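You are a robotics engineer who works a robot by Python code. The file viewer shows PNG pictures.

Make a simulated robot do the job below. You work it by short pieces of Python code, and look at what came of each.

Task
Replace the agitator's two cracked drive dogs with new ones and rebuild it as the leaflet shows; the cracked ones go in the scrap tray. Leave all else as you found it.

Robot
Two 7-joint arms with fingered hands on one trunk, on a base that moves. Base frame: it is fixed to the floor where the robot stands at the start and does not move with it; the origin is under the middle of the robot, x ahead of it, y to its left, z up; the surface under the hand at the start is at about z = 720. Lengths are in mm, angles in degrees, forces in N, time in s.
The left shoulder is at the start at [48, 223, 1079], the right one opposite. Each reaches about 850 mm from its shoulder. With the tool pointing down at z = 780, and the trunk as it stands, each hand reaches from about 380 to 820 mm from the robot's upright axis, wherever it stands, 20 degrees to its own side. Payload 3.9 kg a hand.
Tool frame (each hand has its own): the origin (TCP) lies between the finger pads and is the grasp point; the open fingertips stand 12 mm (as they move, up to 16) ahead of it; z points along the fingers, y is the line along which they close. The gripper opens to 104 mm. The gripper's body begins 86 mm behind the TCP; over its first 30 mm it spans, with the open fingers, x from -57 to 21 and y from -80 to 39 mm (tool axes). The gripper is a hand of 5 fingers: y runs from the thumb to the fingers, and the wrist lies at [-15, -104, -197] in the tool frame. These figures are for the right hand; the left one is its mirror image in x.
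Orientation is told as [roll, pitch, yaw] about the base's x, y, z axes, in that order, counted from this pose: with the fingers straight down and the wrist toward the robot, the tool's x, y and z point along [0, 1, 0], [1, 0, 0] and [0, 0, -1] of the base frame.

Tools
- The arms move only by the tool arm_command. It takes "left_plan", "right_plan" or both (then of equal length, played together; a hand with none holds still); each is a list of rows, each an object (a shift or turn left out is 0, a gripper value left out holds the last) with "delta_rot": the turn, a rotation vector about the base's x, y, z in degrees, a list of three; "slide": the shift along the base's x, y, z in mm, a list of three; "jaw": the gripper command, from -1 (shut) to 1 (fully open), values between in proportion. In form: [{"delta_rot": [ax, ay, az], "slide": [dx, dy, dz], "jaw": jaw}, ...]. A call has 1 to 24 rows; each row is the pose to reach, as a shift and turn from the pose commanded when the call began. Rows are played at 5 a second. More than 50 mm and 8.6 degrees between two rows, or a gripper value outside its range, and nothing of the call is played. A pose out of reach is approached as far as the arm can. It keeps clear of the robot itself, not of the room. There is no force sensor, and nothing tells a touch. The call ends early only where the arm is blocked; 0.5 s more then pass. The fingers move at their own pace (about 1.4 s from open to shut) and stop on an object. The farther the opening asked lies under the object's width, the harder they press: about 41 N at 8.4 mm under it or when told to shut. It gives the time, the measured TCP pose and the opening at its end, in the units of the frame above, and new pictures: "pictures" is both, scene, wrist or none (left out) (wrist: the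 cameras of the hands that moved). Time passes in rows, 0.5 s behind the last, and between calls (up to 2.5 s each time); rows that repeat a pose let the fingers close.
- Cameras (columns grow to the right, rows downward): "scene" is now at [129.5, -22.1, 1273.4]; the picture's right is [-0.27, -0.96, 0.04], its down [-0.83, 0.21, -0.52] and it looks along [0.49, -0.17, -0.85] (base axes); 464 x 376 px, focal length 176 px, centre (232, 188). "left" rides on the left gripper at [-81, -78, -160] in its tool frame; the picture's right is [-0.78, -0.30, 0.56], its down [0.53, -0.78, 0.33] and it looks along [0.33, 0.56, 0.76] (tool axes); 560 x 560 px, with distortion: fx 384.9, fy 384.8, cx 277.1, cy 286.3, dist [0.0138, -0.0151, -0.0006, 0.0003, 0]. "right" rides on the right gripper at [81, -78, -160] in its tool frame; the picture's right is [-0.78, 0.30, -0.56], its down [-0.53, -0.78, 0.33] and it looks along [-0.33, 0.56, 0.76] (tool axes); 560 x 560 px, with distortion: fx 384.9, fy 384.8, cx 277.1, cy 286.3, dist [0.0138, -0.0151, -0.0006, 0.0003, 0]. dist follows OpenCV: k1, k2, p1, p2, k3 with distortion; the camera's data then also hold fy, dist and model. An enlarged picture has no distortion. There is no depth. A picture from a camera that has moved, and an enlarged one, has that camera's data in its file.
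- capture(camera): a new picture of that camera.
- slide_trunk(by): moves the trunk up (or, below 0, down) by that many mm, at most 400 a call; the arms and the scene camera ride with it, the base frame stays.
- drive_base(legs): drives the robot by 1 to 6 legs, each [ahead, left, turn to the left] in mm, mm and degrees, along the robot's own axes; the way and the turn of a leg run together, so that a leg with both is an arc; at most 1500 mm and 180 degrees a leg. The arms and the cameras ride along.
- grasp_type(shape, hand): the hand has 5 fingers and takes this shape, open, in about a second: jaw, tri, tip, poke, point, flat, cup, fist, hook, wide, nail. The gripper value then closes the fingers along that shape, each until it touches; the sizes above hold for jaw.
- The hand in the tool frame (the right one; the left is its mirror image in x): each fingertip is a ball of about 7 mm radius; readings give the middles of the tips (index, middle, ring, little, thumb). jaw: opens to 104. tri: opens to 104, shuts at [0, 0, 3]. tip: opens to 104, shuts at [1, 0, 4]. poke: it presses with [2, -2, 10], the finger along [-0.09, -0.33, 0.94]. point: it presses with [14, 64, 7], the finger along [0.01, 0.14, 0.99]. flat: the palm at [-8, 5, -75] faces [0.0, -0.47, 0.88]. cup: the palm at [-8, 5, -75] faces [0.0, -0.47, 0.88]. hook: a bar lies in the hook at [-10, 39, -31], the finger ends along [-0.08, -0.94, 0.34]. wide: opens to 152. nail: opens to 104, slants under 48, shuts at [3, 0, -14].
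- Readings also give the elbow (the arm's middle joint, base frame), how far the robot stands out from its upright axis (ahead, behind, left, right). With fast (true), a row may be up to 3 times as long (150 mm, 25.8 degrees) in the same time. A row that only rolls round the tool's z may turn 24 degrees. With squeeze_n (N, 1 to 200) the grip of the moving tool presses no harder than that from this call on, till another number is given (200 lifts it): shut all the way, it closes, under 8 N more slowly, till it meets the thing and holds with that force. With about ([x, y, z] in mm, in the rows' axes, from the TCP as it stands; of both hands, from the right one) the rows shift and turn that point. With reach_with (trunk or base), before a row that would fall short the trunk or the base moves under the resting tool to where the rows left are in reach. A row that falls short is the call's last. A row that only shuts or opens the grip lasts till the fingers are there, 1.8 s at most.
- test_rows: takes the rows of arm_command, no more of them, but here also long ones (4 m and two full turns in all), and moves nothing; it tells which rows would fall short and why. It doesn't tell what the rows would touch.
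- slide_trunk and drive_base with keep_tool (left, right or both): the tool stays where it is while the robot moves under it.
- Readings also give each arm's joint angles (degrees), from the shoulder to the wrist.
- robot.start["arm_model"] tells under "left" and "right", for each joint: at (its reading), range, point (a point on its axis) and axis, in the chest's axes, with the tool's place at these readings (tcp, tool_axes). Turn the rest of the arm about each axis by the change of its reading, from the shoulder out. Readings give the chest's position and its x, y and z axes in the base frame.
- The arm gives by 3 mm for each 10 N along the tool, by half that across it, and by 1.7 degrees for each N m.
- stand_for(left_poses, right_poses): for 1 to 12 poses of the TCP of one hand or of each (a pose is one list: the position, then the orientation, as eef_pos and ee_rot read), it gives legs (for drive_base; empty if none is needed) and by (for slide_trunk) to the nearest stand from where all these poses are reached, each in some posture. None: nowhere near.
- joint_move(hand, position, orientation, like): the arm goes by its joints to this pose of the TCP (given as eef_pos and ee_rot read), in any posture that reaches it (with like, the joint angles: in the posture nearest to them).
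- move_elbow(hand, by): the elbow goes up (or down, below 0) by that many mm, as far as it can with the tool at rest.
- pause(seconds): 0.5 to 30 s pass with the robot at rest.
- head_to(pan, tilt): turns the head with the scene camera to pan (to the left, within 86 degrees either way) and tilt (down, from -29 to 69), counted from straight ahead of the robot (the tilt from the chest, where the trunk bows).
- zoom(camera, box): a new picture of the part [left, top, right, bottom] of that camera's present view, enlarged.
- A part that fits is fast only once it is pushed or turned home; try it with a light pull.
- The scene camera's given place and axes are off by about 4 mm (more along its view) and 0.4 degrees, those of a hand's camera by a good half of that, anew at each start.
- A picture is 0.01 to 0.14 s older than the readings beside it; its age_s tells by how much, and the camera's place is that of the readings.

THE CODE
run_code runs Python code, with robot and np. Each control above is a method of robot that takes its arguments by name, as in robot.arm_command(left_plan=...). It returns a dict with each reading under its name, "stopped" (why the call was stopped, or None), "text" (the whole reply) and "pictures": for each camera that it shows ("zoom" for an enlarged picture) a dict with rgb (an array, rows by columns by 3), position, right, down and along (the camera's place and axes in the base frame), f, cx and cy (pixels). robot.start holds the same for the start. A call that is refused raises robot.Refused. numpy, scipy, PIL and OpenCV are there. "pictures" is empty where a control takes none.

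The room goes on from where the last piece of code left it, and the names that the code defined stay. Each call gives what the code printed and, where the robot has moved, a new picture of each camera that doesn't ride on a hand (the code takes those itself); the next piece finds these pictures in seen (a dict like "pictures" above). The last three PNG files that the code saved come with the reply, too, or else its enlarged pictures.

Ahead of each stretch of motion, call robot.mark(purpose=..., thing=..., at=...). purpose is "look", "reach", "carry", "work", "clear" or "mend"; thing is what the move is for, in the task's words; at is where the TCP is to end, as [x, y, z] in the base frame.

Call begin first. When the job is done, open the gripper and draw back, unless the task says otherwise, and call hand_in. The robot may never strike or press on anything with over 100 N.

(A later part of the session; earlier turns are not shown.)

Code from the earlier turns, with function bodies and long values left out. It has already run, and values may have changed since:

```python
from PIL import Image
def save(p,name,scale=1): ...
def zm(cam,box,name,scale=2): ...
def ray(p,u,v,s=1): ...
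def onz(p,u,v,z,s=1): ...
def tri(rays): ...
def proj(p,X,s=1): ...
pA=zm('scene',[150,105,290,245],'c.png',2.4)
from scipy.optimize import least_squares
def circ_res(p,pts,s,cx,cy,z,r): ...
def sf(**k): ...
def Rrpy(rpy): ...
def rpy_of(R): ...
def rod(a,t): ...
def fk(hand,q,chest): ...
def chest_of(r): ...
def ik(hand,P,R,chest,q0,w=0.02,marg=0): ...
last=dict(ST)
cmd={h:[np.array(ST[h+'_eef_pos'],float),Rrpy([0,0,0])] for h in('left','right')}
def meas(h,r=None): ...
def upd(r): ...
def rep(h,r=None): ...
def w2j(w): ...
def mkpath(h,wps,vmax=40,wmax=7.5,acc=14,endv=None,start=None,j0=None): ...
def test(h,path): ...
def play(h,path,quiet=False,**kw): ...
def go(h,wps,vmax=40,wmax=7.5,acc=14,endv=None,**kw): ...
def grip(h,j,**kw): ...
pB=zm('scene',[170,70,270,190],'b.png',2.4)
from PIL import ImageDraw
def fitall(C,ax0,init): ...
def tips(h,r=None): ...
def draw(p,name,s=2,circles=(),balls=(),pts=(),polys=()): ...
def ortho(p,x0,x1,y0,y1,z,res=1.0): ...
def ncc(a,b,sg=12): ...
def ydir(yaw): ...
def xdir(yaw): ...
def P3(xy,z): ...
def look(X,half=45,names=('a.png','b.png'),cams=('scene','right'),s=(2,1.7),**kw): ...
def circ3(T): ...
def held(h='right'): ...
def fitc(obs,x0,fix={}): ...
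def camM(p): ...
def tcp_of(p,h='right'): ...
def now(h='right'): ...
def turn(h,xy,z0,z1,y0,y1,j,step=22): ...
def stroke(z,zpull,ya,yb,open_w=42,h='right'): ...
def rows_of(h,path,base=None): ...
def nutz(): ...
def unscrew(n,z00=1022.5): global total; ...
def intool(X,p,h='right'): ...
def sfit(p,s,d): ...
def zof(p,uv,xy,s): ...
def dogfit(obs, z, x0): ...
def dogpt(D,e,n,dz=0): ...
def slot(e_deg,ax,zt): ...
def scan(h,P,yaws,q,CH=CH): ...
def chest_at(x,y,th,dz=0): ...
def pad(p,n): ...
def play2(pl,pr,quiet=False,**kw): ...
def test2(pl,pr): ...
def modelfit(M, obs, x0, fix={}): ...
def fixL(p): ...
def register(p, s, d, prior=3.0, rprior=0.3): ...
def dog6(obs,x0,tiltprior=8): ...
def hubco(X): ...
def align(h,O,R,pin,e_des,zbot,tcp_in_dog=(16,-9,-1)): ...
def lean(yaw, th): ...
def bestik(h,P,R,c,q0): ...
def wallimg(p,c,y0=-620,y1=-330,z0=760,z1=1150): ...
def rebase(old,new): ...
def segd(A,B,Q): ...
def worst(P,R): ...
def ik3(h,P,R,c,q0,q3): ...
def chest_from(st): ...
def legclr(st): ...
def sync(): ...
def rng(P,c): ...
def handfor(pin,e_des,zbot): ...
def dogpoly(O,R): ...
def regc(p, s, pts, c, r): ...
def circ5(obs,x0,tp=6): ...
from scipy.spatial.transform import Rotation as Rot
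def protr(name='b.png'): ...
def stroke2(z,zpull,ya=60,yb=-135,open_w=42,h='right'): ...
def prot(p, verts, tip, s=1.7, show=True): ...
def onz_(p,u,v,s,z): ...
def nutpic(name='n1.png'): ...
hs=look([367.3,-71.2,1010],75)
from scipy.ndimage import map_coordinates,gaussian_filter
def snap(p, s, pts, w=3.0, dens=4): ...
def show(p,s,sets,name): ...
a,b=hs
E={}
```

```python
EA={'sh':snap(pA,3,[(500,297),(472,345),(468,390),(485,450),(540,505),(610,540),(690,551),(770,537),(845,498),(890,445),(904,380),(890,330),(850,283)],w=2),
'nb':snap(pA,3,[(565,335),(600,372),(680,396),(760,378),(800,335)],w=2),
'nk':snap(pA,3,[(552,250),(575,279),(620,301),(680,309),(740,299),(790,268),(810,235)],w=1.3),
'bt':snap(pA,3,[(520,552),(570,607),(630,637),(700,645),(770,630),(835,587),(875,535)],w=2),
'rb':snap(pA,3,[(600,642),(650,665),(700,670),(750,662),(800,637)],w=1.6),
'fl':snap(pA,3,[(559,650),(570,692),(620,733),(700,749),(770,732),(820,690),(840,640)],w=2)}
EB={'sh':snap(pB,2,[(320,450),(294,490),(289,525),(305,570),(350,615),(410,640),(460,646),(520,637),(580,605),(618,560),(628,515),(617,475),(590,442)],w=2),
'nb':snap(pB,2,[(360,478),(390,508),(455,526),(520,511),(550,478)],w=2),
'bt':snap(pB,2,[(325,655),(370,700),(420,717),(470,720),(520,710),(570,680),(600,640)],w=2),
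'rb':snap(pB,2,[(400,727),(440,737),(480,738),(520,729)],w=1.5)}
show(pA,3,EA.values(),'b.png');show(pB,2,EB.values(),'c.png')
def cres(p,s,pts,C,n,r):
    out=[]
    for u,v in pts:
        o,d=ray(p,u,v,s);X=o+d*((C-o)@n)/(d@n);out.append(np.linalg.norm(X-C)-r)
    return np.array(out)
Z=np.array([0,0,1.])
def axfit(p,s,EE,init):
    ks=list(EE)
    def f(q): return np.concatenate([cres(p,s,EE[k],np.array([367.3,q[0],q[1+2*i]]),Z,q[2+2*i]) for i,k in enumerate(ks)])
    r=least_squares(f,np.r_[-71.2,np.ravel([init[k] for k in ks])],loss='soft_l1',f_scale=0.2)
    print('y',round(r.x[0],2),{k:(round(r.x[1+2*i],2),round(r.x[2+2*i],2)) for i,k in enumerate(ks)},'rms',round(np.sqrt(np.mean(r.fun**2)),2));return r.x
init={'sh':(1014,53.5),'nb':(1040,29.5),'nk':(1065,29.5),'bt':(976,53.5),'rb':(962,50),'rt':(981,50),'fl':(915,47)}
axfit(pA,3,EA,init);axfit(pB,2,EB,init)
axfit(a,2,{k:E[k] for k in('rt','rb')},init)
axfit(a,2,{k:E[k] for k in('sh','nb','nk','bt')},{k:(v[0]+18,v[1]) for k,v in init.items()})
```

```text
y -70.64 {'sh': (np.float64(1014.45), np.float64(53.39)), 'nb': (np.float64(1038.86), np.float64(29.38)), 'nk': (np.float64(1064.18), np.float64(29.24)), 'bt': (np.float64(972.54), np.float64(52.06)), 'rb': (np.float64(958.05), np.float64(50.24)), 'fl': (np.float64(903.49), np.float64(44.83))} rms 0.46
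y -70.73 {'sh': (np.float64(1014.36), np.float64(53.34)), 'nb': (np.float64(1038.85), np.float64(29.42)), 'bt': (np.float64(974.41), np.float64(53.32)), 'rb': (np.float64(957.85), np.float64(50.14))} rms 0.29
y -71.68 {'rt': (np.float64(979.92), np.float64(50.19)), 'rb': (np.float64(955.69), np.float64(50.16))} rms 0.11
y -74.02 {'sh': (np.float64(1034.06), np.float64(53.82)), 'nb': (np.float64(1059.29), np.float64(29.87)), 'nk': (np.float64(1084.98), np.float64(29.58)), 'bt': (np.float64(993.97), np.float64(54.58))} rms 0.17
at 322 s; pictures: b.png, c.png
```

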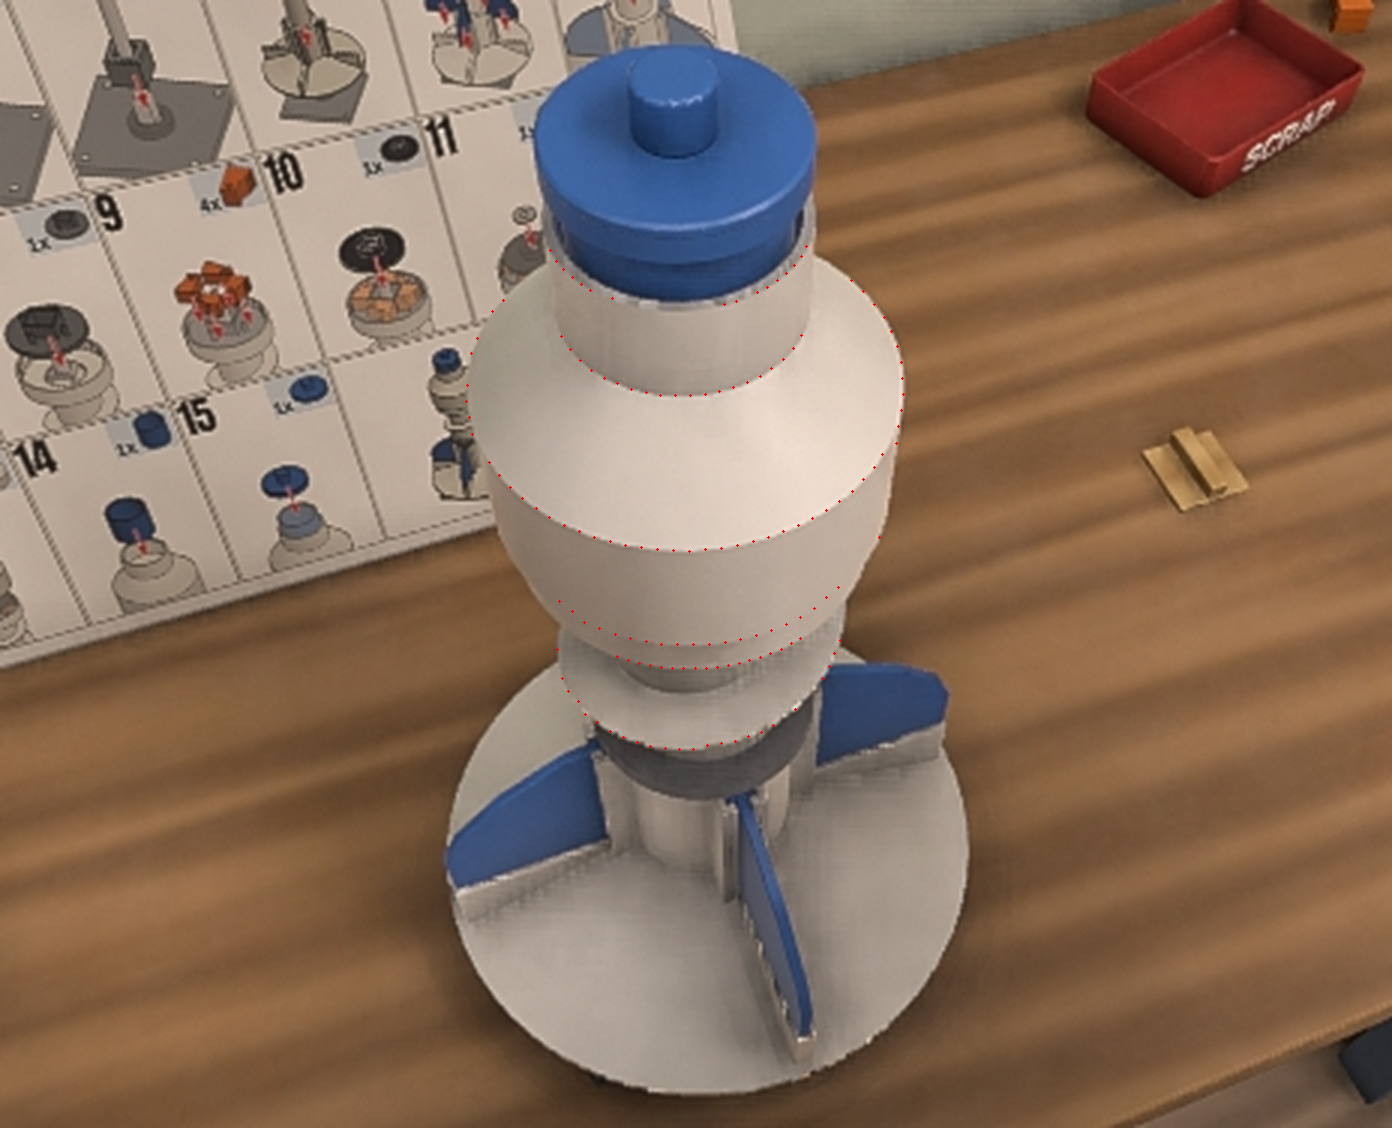

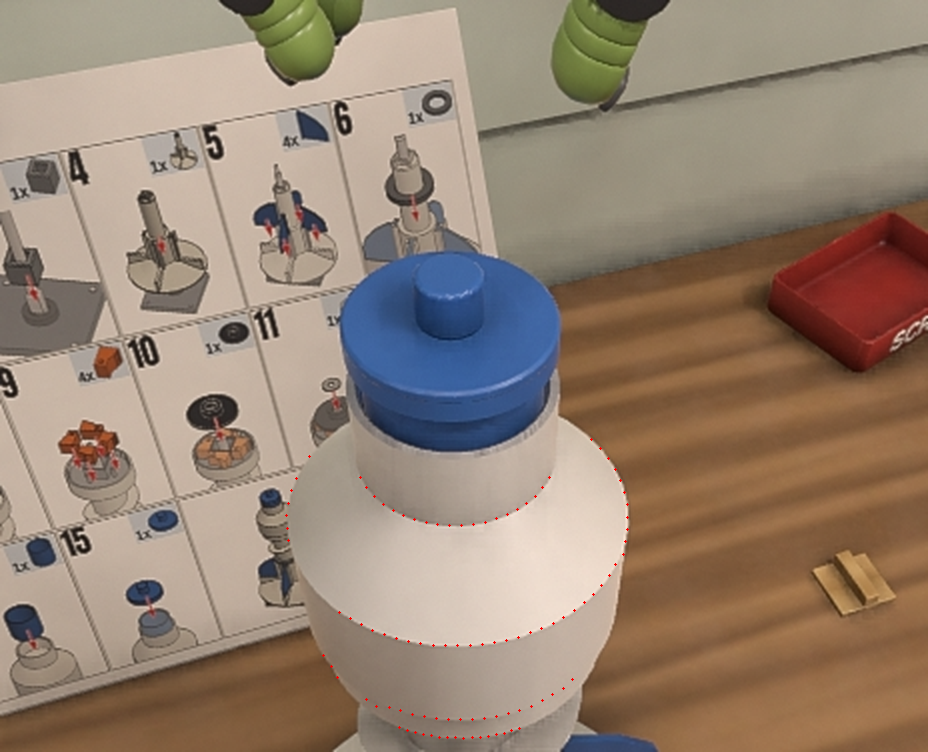

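```python
HM={'sh':(0,53.38),'nb':(24.45,29.4),'nk':(49.9,29.3),'bt':(-39.95,53.38)}
def hfit(p,s,EE,x0):
    def f(q):
        n=Rot.from_euler('xy',q[3:5],degrees=True).apply(Z)
        return np.concatenate([cres(p,s,EE[k],q[:3]+HM[k][0]*n,n,HM[k][1]) for k in EE if k in HM])
    r=least_squares(f,np.r_[x0,0,0],loss='soft_l1',f_scale=0.2);q=r.x;n=Rot.from_euler('xy',q[3:5],degrees=True).apply(Z)
    print('shoulder',np.round(q[:3],2),'tilt',np.round(q[3:],2),'bottom',np.round(q[:3]-39.95*n,2),'rms',round(np.sqrt(np.mean(r.fun**2)),2));return q
hfit(a,2,E,[366,-73,1035]);hfit(pA,3,EA,[367,-71,1014]);hfit(pB,2,EB,[367,-71,1014])
EH={'sh':snap(b,1.7,[(620,148),(560,125),(480,116),(390,132),(300,180),(230,255),(185,350),(162,470),(175,600),(225,720),(300,808),(400,865),(500,882),(590,869),(660,838)],w=3),
'nk':snap(b,1.7,[(690,169),(640,181),(580,222),(538,290),(520,380),(528,470),(565,560),(620,617)],w=2.5),
'nb':snap(b,1.7,[(505,258),(455,310),(428,380),(424,455),(448,545),(500,618)],w=3),
'bt':snap(b,1.7,[(80,445),(66,500),(63,570),(80,650),(115,718),(150,757)],w=3)}
show(b,1.7,EH.values(),'b.png')
hfit(b,1.7,EH,[366,-73,1035]);print(tcp_of(b,'right')[0],rpy_of(tcp_of(b,'right')[1]))
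```

```text
shoulder [ 364.6  -73.3 1036.5] tilt [0.3 0.7] bottom [364.1 -73.1 996.6] rms 0.13
shoulder [ 367.7  -70.9 1013.9] tilt [-0.3  0. ] bottom [367.7 -71.2 974. ] rms 0.29
shoulder [ 367.6  -70.8 1014. ] tilt [-0.3  0.1] bottom [367.5 -71.  974. ] rms 0.3
shoulder [ 364.8  -73.7 1034.7] tilt [0.4 1.8] bottom [363.6 -73.4 994.8] rms 0.57
[ 367.3  -71.5 1073.5] [ 0.3 -0.1 59.9]
at 322 s; pictures: b.png
```

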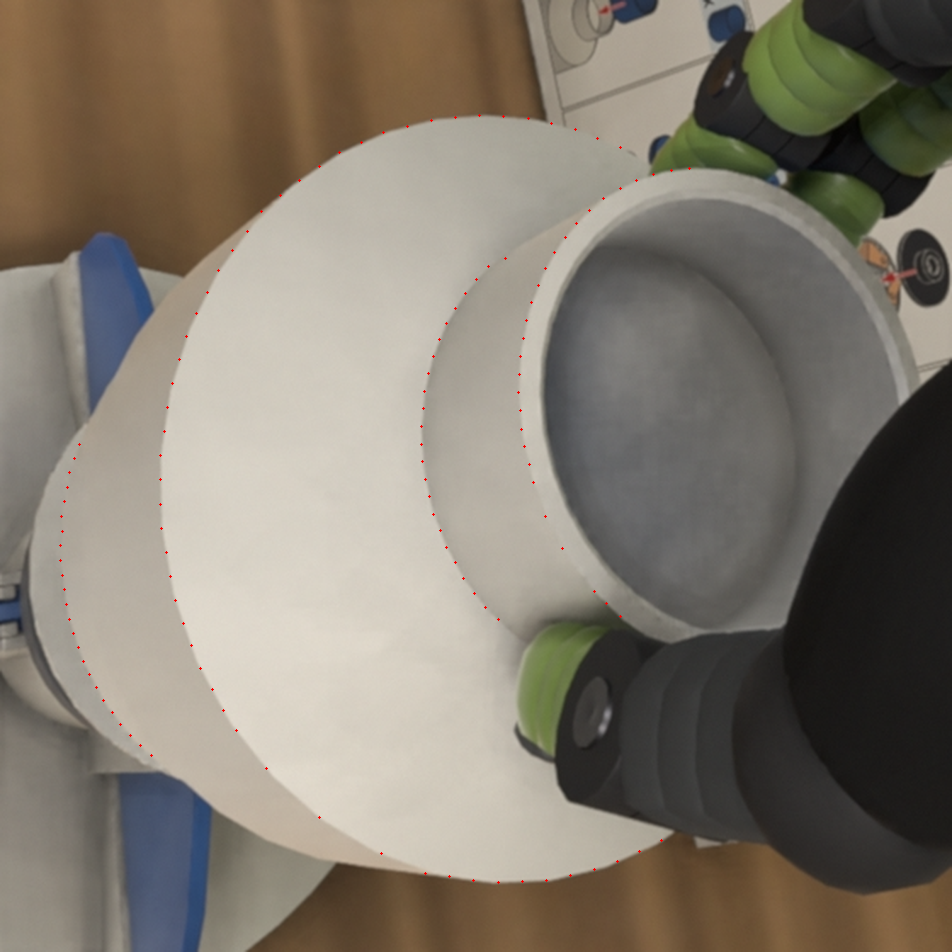

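```python
Rh=Rot.from_euler('y',-0.9,degrees=True).as_matrix()@Rrpy([0,0,60])
play('right',[(np.array([368.6,-69.6,1073]),Rh,-1),(np.array([369.4,-69.0,1068]),Rh,-1),(np.array([369.4,-69.0,1064]),Rh,-1)])
def arc(p,s,C,n,r,a0,a1,m=12):
    e1=np.cross([0,1,0],n);e1/=np.linalg.norm(e1);e2=np.cross(n,e1);t=np.radians(np.linspace(a0,a1,m))
    return [tuple(x) for x in proj(p,C+r*np.outer(np.cos(t),e1)+r*np.outer(np.sin(t),e2),s)]
def hmeas(x0,ringtop=True):
    a=look([367.3,-71.2,1010],75,cams=('scene',),names=('a.png',),s=(2,))[0]
    q=np.r_[x0,0,0]
    for w in (7,3,2):
        n=Rot.from_euler('xy',q[3:5],degrees=True).apply(Z)
        EE={k:snap(a,2,arc(a,2,q[:3]+HM[k][0]*n,n,HM[k][1],168-h,168+h),w=w) for k,h in ((('sh',115),('nb',65)) if w==7 else (('sh',115),('nb',65),('nk',100),('bt',50)))}
        q=hfit(a,2,EE,q[:3])
    rb=arc(a,2,np.array([367.3,-71.5,956.5]),Z,50.17,168-58,168+58)
    rb=snap(a,2,rb,w=4);x=axfit(a,2,{'rb':rb},init)
    r=least_squares(lambda c:cres(a,2,rb,np.array([367.3,c[0],c[1]]),Z,50.17),[-71,957],loss='soft_l1',f_scale=.2).x
    print('ring y,z',r,' shoulder over ring bottom',round(q[2]-r[1],2),'(seated 56.2)')
    show(a,2,list(EE.values())+[rb],'a.png');return a,q,r
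a,q,r=hmeas([367,-71.6,1024.5])
```

```text
right t 322.8 stop None pos [ 367.9  -69.2 1064. ] rot [-0.7, -0.3, 59.9] err [-1.5 -0.2  0. ] w 45.9 q [129.1, 49.7, -89.3, 125.1, -72.1, 63.4, -158.4]
shoulder [ 366.7  -72.1 1025.9] tilt [ 0.3 -0.5] bottom [367.  -71.9 986. ] rms 0.58
shoulder [ 367.1  -72.4 1025.1] tilt [ 0.1 -0.2] bottom [367.2 -72.4 985.1] rms 0.25
shoulder [ 367.2  -72.5 1025. ] tilt [ 0.  -0.2] bottom [367.3 -72.5 985.1] rms 0.14
y -71.67 {'rb': (np.float64(955.74), np.float64(50.16))} rms 0.07
ring y,z [-71.7 955.8]  shoulder over ring bottom 69.27 (seated 56.2)
at 323 s; pictures: scene, a.png
```

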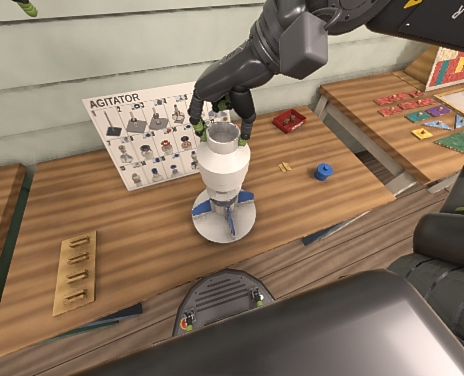

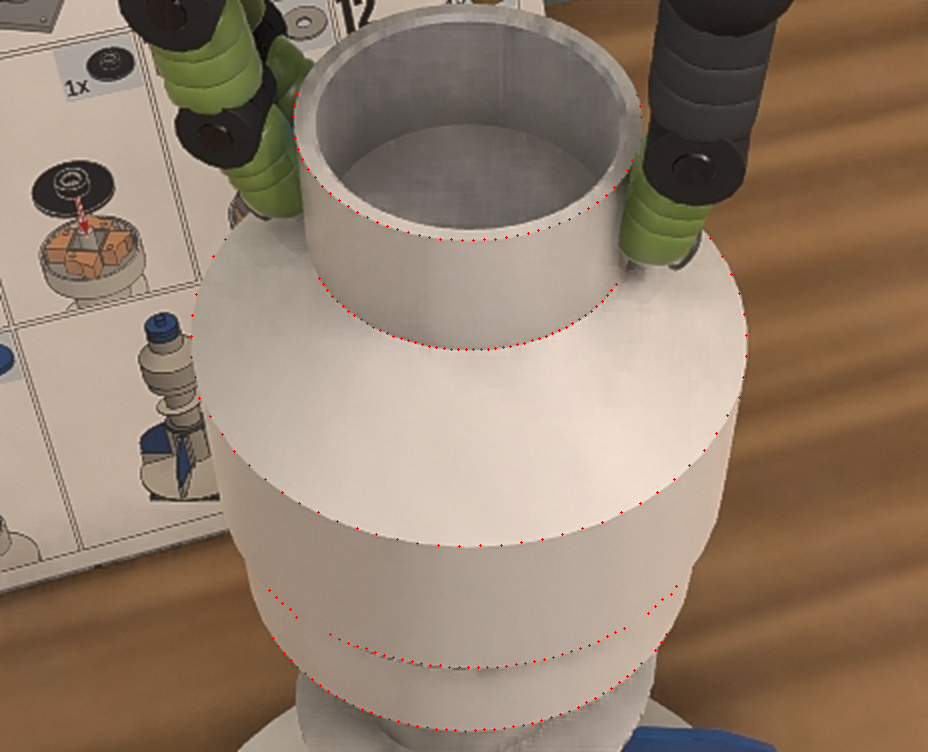

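```python
play('right',[(np.array([369.6,-68.3,z]),Rh,-1) for z in (1062,1059.5,1057,1054.5,1052,1050)])
a,q,r=hmeas([367.3,-71.7,1012.5])
```

```text
right t 324.2 stop None pos [ 369.5  -67.6 1051.8] rot [-0.8, -0.3, 59.9] err [-0.1  0.7  1.8] w 45.9 q [127.8, 49.7, -90.0, 126.1, -74.2, 62.2, -157.6]
shoulder [ 367.9  -70.9 1013.9] tilt [-0.2  0.3] bottom [367.7 -71.  974. ] rms 0.46
shoulder [ 368.1  -70.9 1014. ] tilt [-0.3  0.1] bottom [368.  -71.1 974. ] rms 0.16
shoulder [ 368.1  -70.9 1014. ] tilt [-0.3  0.1] bottom [368.  -71.1 974. ] rms 0.11
y -71.33 {'rb': (np.float64(956.74), np.float64(50.03))} rms 0.09
ring y,z [-71.3 957. ]  shoulder over ring bottom 56.95 (seated 56.2)
at 324 s; pictures: scene, a.png
```

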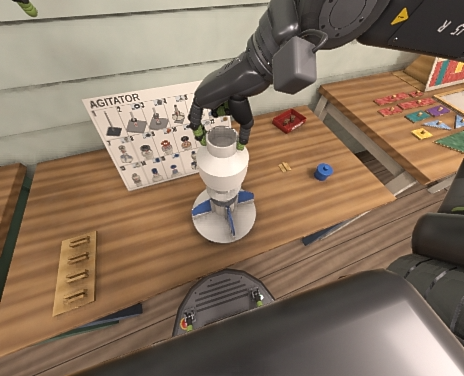

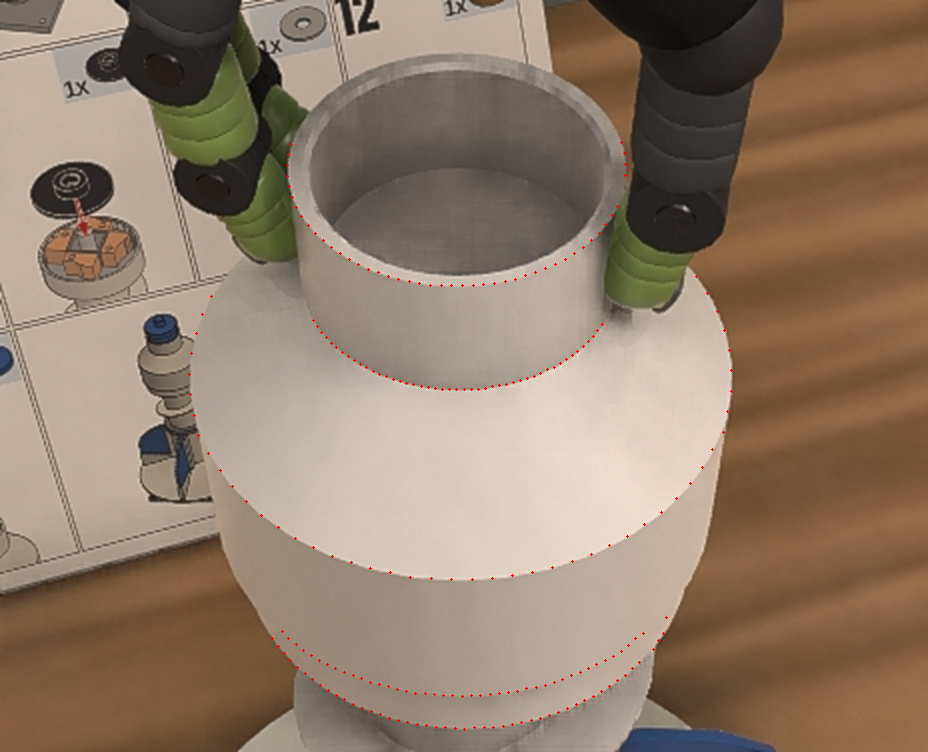

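```python
def band(p,s,zb=974.5,zr=957.5,w=2.0):
    out=[]
    for z,rr in ((zb,53.38),(zr,50.17)):
        for it in range(2):
            pts=snap(p,s,arc(p,s,np.array([367.3,-71.1,z]),Z,rr,168-25,168+25,8),w=w)
            z=least_squares(lambda c:cres(p,s,pts,np.array([367.3,-71.1,c[0]]),Z,rr),[z],loss='soft_l1',f_scale=.2).x[0]
        out.append(z)
    print('skirt',round(out[0],2),'ring bottom',round(out[1],2),'band',round(out[0]-out[1],2))
band(pA,3);band(pB,2);band(a,2)
z=look([330,-63,970],30,cams=('scene',),names=('a.png',),s=(2,))[0];band(z,2,w=6)
```

```text
skirt 974.51 ring bottom 957.77 band 16.74
skirt 974.42 ring bottom 957.76 band 16.66
skirt 975.13 ring bottom 957.07 band 18.06
skirt 974.83 ring bottom 956.78 band 18.05
at 324 s; pictures: a.png
```

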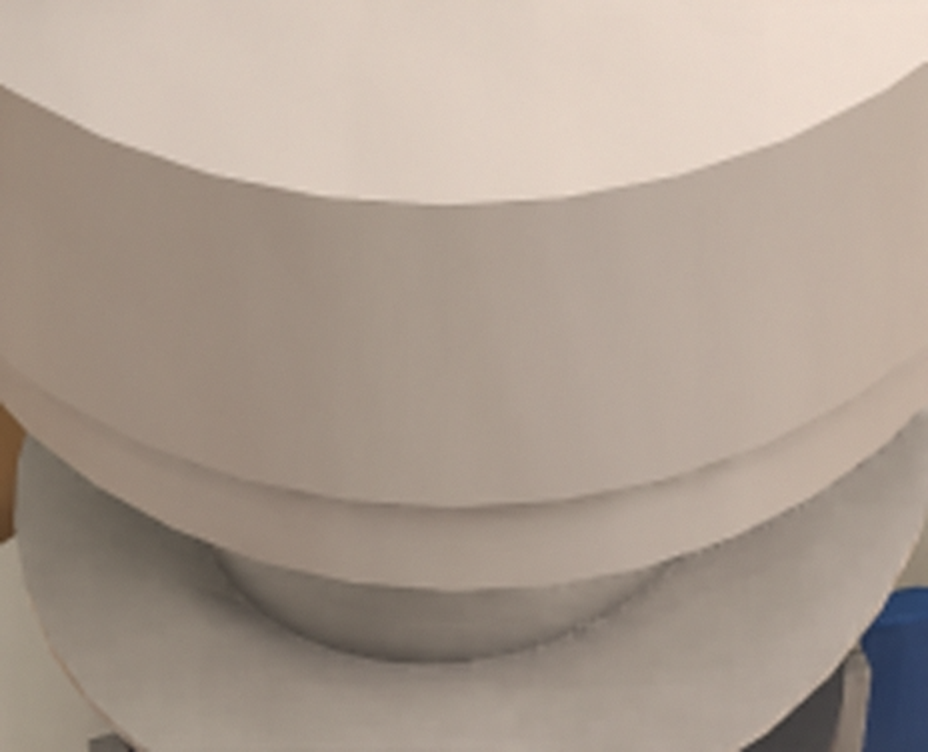

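```python
robot.mark(purpose='work',thing='housing: push it home',at=[369,-68.6,1046])
play('right',[(np.array([369.0,-68.6,z]),Rh,-1) for z in (1048,1046.5,1046)])
a,q,r=hmeas([367.3,-71.7,1013]);band(a,2)
```

```text
right t 325.0 stop None pos [ 368.5  -67.5 1050.9] rot [-0.9, -0.3, 59.9] err [-0.5  1.1  4.9] w 46.3 q [127.6, 49.7, -90.0, 126.2, -74.5, 62.1, -157.5]
shoulder [ 367.1  -70.8 1014.2] tilt [-0.3  0.3] bottom [366.9 -71.  974.3] rms 0.53
shoulder [ 367.3  -70.8 1014.1] tilt [-0.3  0.1] bottom [367.2 -71.  974.2] rms 0.13
shoulder [ 367.3  -70.8 1014.1] tilt [-0.3  0.1] bottom [367.2 -71.  974.2] rms 0.11
y -71.04 {'rb': (np.float64(957.14), np.float64(50.04))} rms 0.34
ring y,z [-71.  957.4]  shoulder over ring bottom 56.73 (seated 56.2)
skirt 974.0 ring bottom 957.33 band 16.67
at 325 s; pictures: scene, a.png
```

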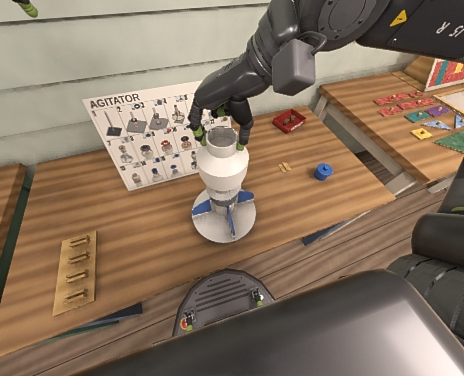

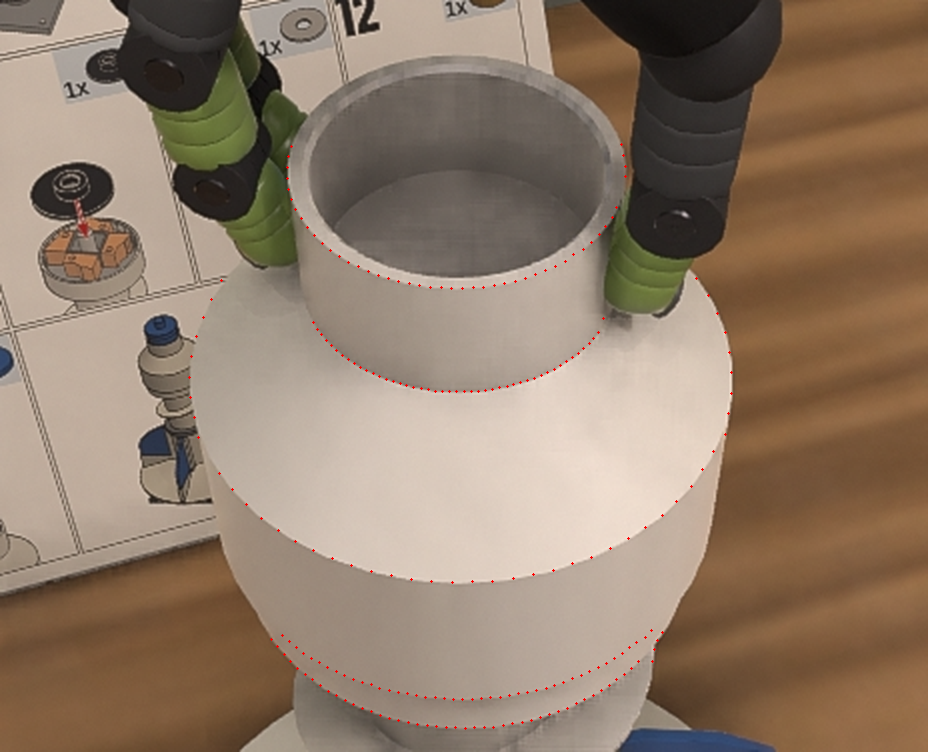

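```python
robot.mark(purpose='clear',thing='housing',at=[369,-69,1092])
play('right',[(np.array([369.0,-68.8,1050.5]),Rh,-1),(np.array([369.0,-68.8,1050.5]),Rh,w2j(76))],quiet=True)
robot.mark(purpose='reach',thing='blue cup with its lid',at=[441,-480,774])
pth=mkpath('right',[([368.5,-70,1094],[0,0,57],w2j(76)),([385,-190,1100],[0,0,35],w2j(60)),([428,-420,960],[0,0,-5],w2j(40)),([440,-480,815],[0,0,-15],w2j(36))],vmax=45)
print(len(pth));t=test('right',pth[::2])['text']
play('right',pth)
cs_=look([440,-480,765],40,circles=[(440,-480,778,9),(440,-480,765,29)])
```

```text
17
every row is in reach
right fingertips at the last pose, as now bent (base frame): [[486.0, -483.0, 810.0], [482.0, -499.0, 810.0], [427.0, -502.0, 869.0], [423.0, -513.0, 876.0], [396.0, -468.0, 811.0]]
right t 331.1 stop None pos [ 438.1 -478.8  815.2] rot [0.3, 0.2, -15.0] err [-1.9  1.2  0.2] w 34.6 q [109.5, 96.5, -113.5, 114.9, -122.5, 51.9, -132.9]
at 331 s; pictures: scene, a.png, b.png
```

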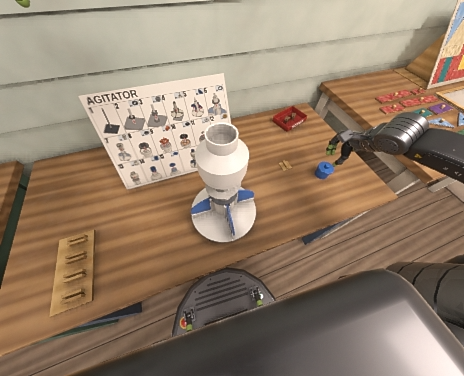

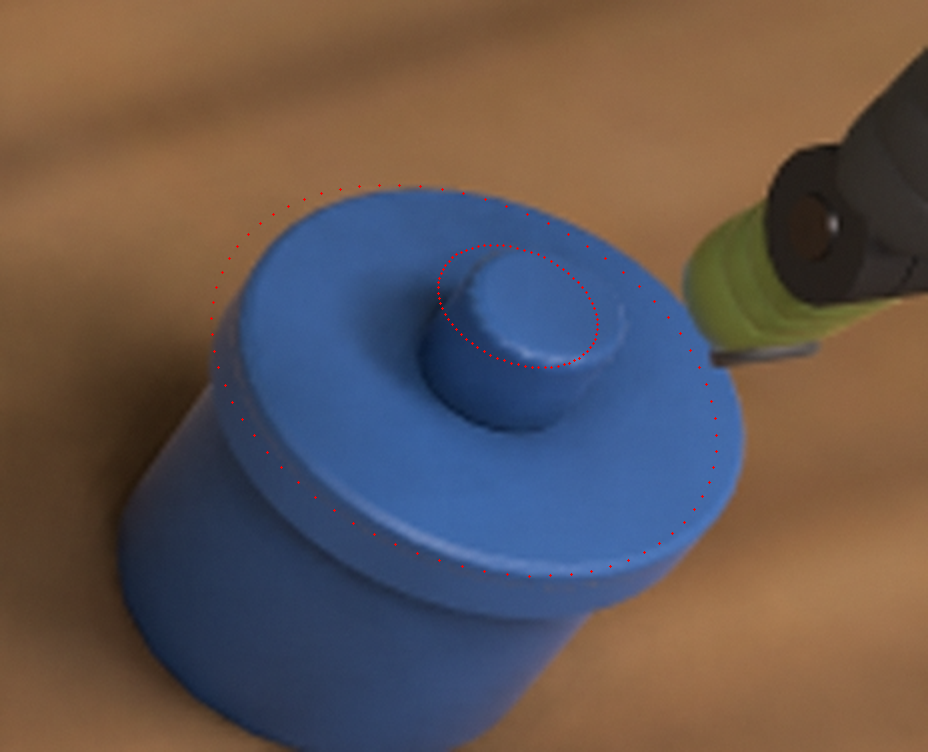

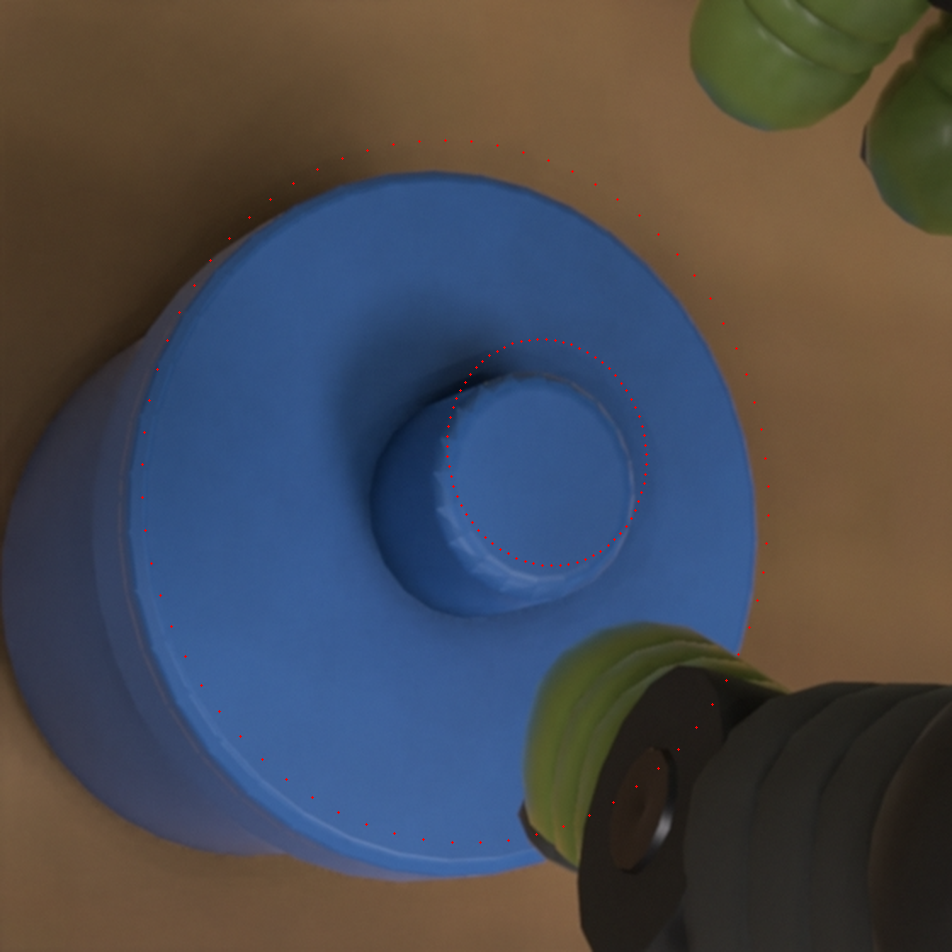

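```python
a,b=cs_
lid=[(430,171),(330,190),(230,258),(165,360),(134,480),(145,620),(200,745),(290,828),(430,868)]+[(560,203),(660,280),(725,380),(755,490),(750,610)]
c1=fitc([(b,1.7,lid)],[439,-480,765,29],fix={'z':765});c2=fitc([(b,1.7,lid)],[439,-480,765,29],fix={'r':29})
print(tri([ray(a,547,312,2),ray(b,540,478,1.7)]))
print(tcp_of(b,'right')[0],cmd['right'][0])
lidA=snap(pB,2,[(400,259),(360,285),(342,325),(345,350)],w=2)+snap(pB,2,[(500,260),(540,285),(559,320),(558,345)],w=2)
```

```text
[ 437.1 -479.3  765.    28.7] rms 0.21
[ 437.7 -480.3  762.8   29. ] rms 0.21
(array([ 435.7, -477.4,  783.4]), [0.76, 0.76])
[ 439.8 -478.9  815.8] [ 440. -480.  815.]
at 331 s; pictures: none, as the robot has not moved
```

```python
pth=mkpath('right',[([438.3,-480.3,775.3],[0,0,-15],w2j(32))],vmax=22,acc=9)
pth+=[(pth[-1][0],pth[-1][1],-1)]
play('right',pth,squeeze_n=12)
print(last['right_fingertips'])
cs_=look([438,-480,772],30)
```

```text
right t 333.2 stop None pos [ 437.9 -478.5  778. ] rot [0.3, 0.2, -14.9] err [-0.4  1.8  2.7] w 12.8 q [105.1, 94.4, -117.0, 112.9, -128.0, 45.3, -127.5]
[[9.2, 12.9, 4.4], [-9.2, 13.9, 3.8], [-24.5, -7.3, -56.1], [-35.6, -8.1, -61.6], [0.5, -17.6, 3.8]]
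at 333 s; pictures: scene, a.png, b.png
```

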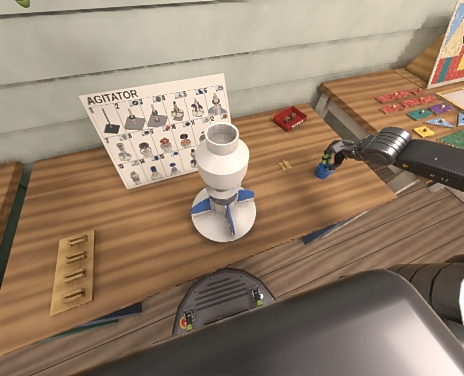

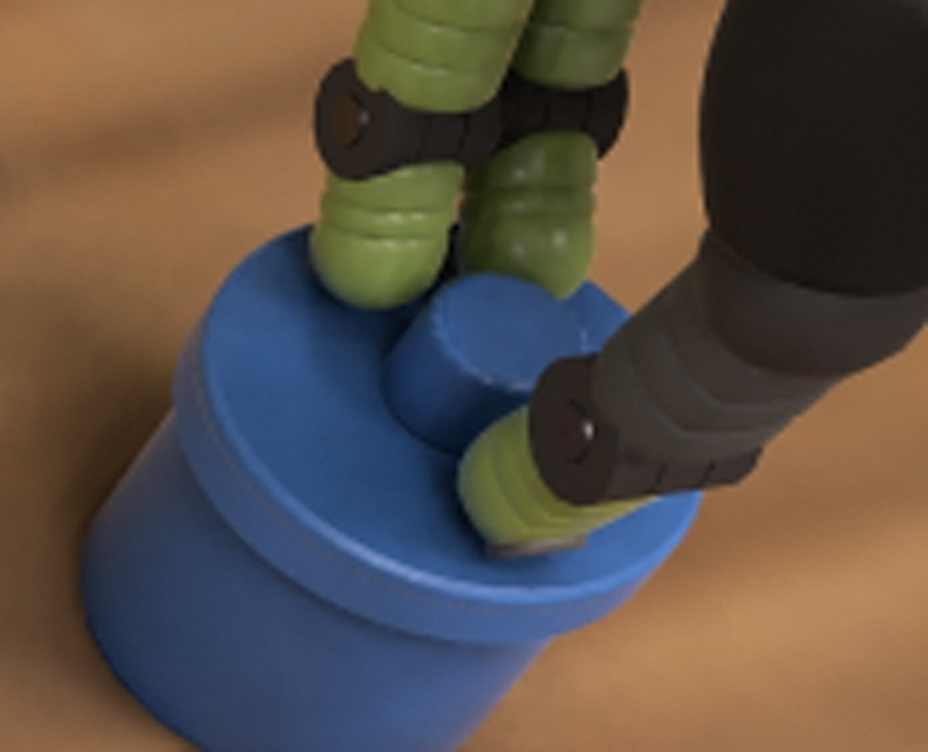

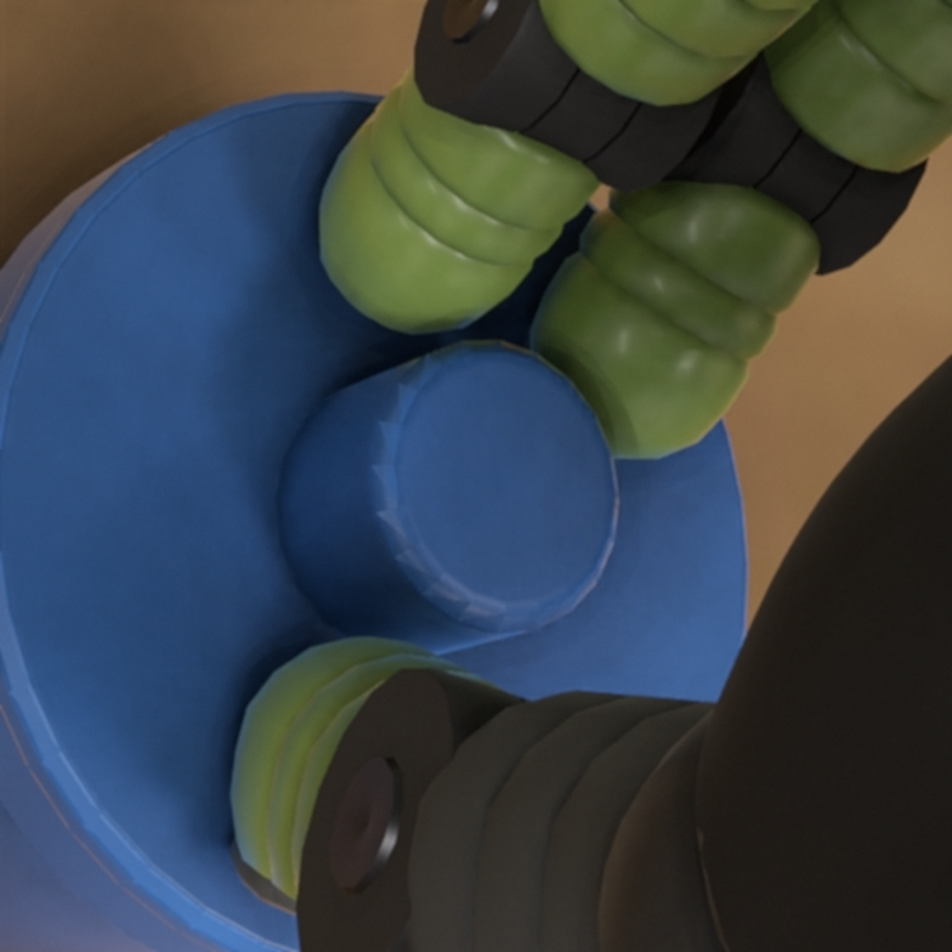

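```python
robot.mark(purpose='carry',thing='blue cup with its lid into the housing',at=[367.4,-71,1096])
P,R=cmd['right'];P=P.copy()
play('right',[(P+[0,0,d],R,-1) for d in (1.5,2.5,3,3.3,3.6,4,6,10,16)],squeeze_n=12)
print(last['right_fingertips'])
cs_=look([438,-480,775],45)
```

```text
right t 335.4 stop None pos [ 437.  -480.3  792. ] rot [0.2, 0.2, -15.0] err [-1.3  0.   0.7] w 9.4 q [105.8, 95.4, -114.8, 113.9, -126.0, 47.7, -129.5]
[[8.1, 10.0, 4.1], [-8.5, 9.8, 3.5], [-25.2, -4.2, -65.5], [-36.9, -4.4, -69.8], [0.6, -13.5, 2.9]]
at 335 s; pictures: scene, a.png, b.png
```

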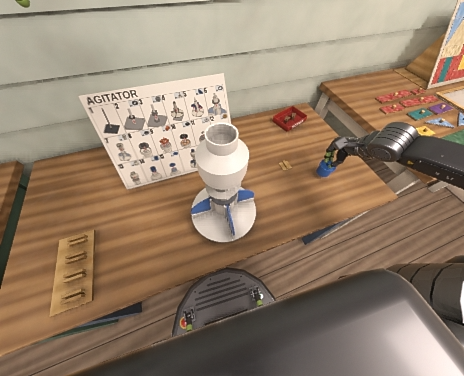

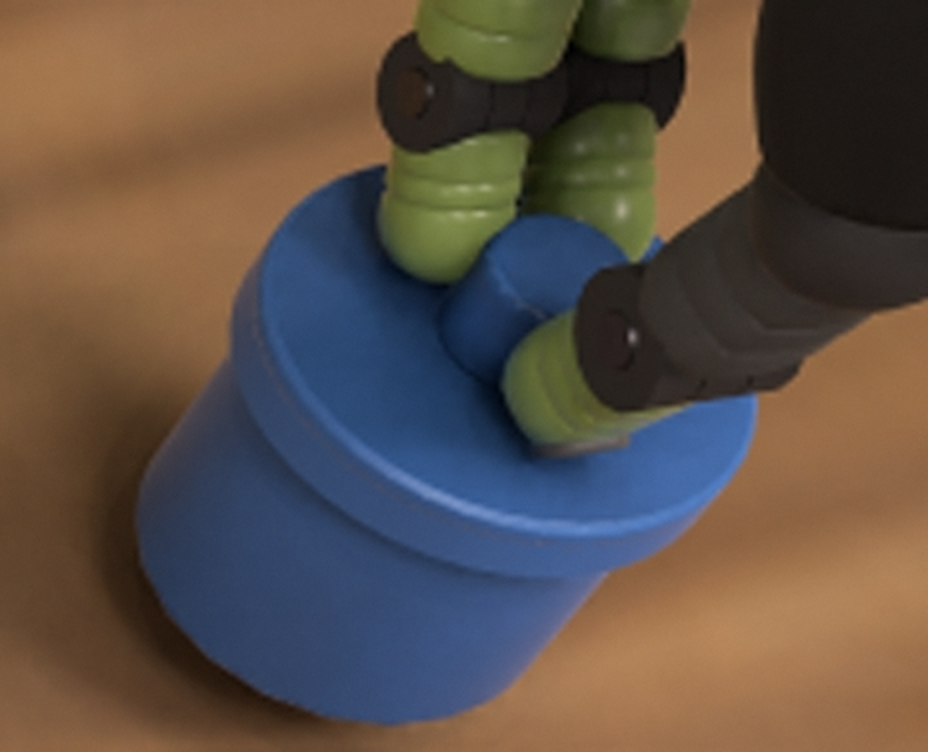

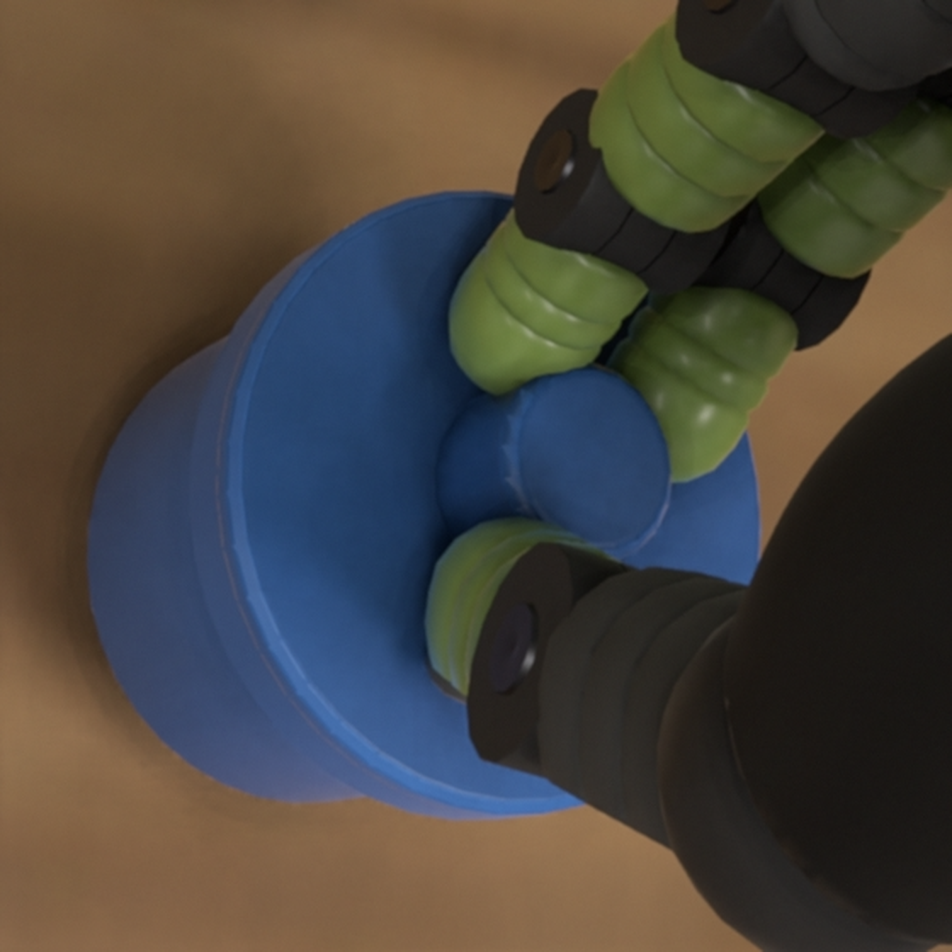

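```python
pth=mkpath('right',[([432,-455,900],[0,0,-8],-1),([400,-290,1115],[0,0,25],-1),([376,-140,1146],[0,0,50],-1),([368,-70.3,1132],[0,0,60],-1)],vmax=40,acc=10)
print(len(pth));t=test('right',pth[::2])['text']
if 'every row' in t:
    play('right',pth)
    cs_=look([367.3,-71.2,1090],50)
```

```text
20
every row is in reach
right fingertips at the last pose, as now bent (base frame): [[367.0, -63.0, 1129.0], [382.0, -72.0, 1129.0], [388.0, -92.0, 1199.0], [398.0, -99.0, 1203.0], [362.0, -88.0, 1130.0]]
right t 340.6 stop None pos [ 367.9  -70.2 1133.3] rot [0.0, 0.2, 59.7] err [-0.1  0.1  1.3] w 9.2 q [130.7, 45.8, -78.6, 114.9, -64.5, 74.9, -160.4]
at 341 s; pictures: scene, a.png, b.png
```

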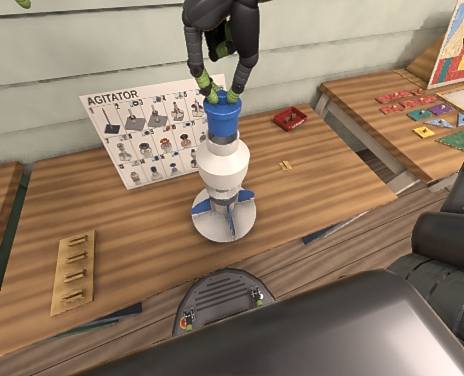

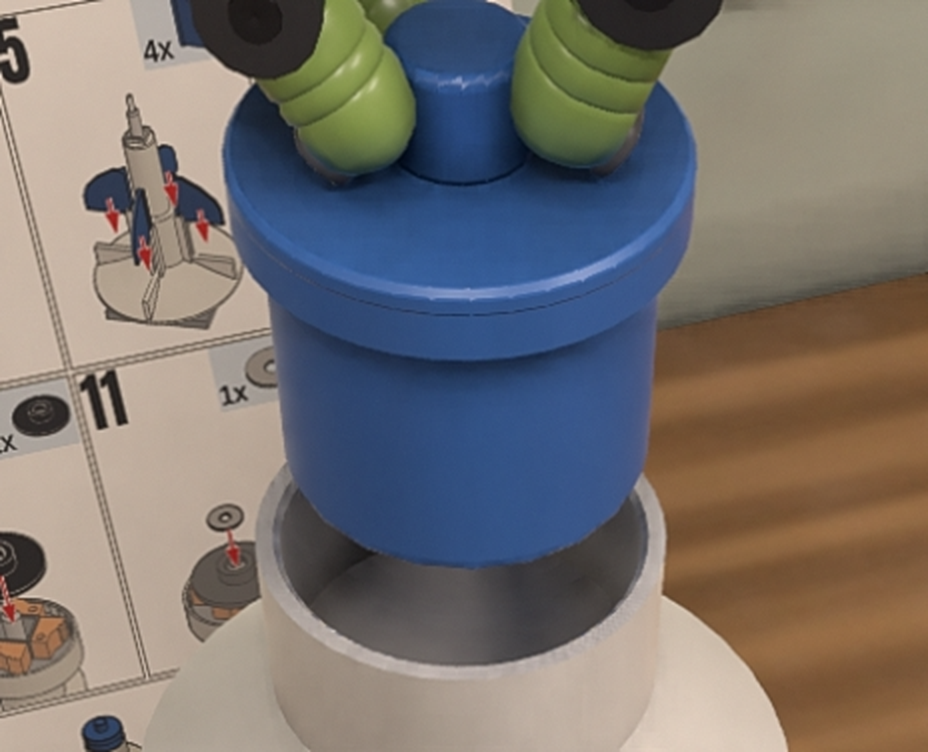

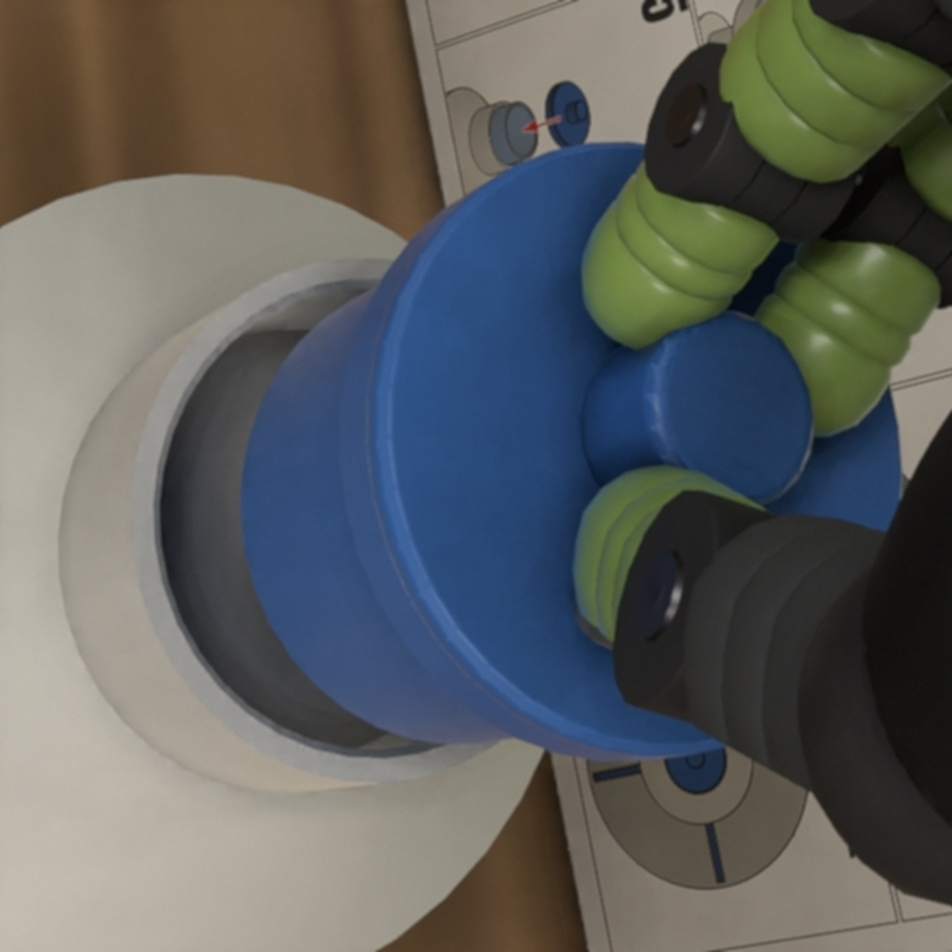

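```python
a,b=cs_
NC=np.array([367.4,-71,1064.0])
na=snap(a,2,[(280,472),(258,520),(262,565),(300,622),(370,662),(460,677),(550,663),(620,622),(660,570),(665,525),(648,482)],w=2.5)
nb_=snap(b,1.7,[(380,258),(320,262),(250,292),(185,350),(145,430),(133,520),(150,610),(200,700),(270,757),(350,781),(420,778),(480,752)],w=2.5)
A=regc(a,2,na,NC,29.35);B=regc(b,1.7,nb_,NC,29.35)
ca=snap(a,2,[(292,470),(320,512),(380,552),(465,568),(550,552),(610,517),(640,475)],w=3)
cb=snap(b,1.7,[(300,345),(262,405),(243,490),(252,575),(290,655),(345,710),(400,735)],w=3)
la=snap(a,2,[(252,88),(230,122),(223,160),(227,190)],w=2.5)+snap(a,2,[(665,80),(688,115),(697,155),(695,185)],w=2.5)
cbt=circ5([(A,2,ca),(B,1.7,cb)],[367,-71,1078,25],tp=2)
lr_a=snap(a,2,[(250,270),(300,322),(380,352),(465,361),(550,350),(630,315),(675,268)],w=3)
lr_b=snap(b,1.7,[(352,340),(339,420),(345,510),(378,600),(430,675),(500,730)],w=3)
lrb=circ5([(A,2,lr_a),(B,1.7,lr_b)],[367,-71,1114,29],tp=2)
show(a,2,[na,ca,lr_a],'a.png');show(b,1.7,[nb_,cb,lr_b],'b.png')
```

```text
shift [ 0.6 -0.1 29.4] rms 0.11
shift [-0.1  1.3 29.4] rms 0.07
circle [ 369.9  -72.6 1078.    25. ] tilt x,y [-1.2 -1.6] rms 0.12
circle [ 369.6  -72.5 1113.9   29.3] tilt x,y [-1.8 -1.5] rms 0.15
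at 341 s; pictures: a.png, b.png
```

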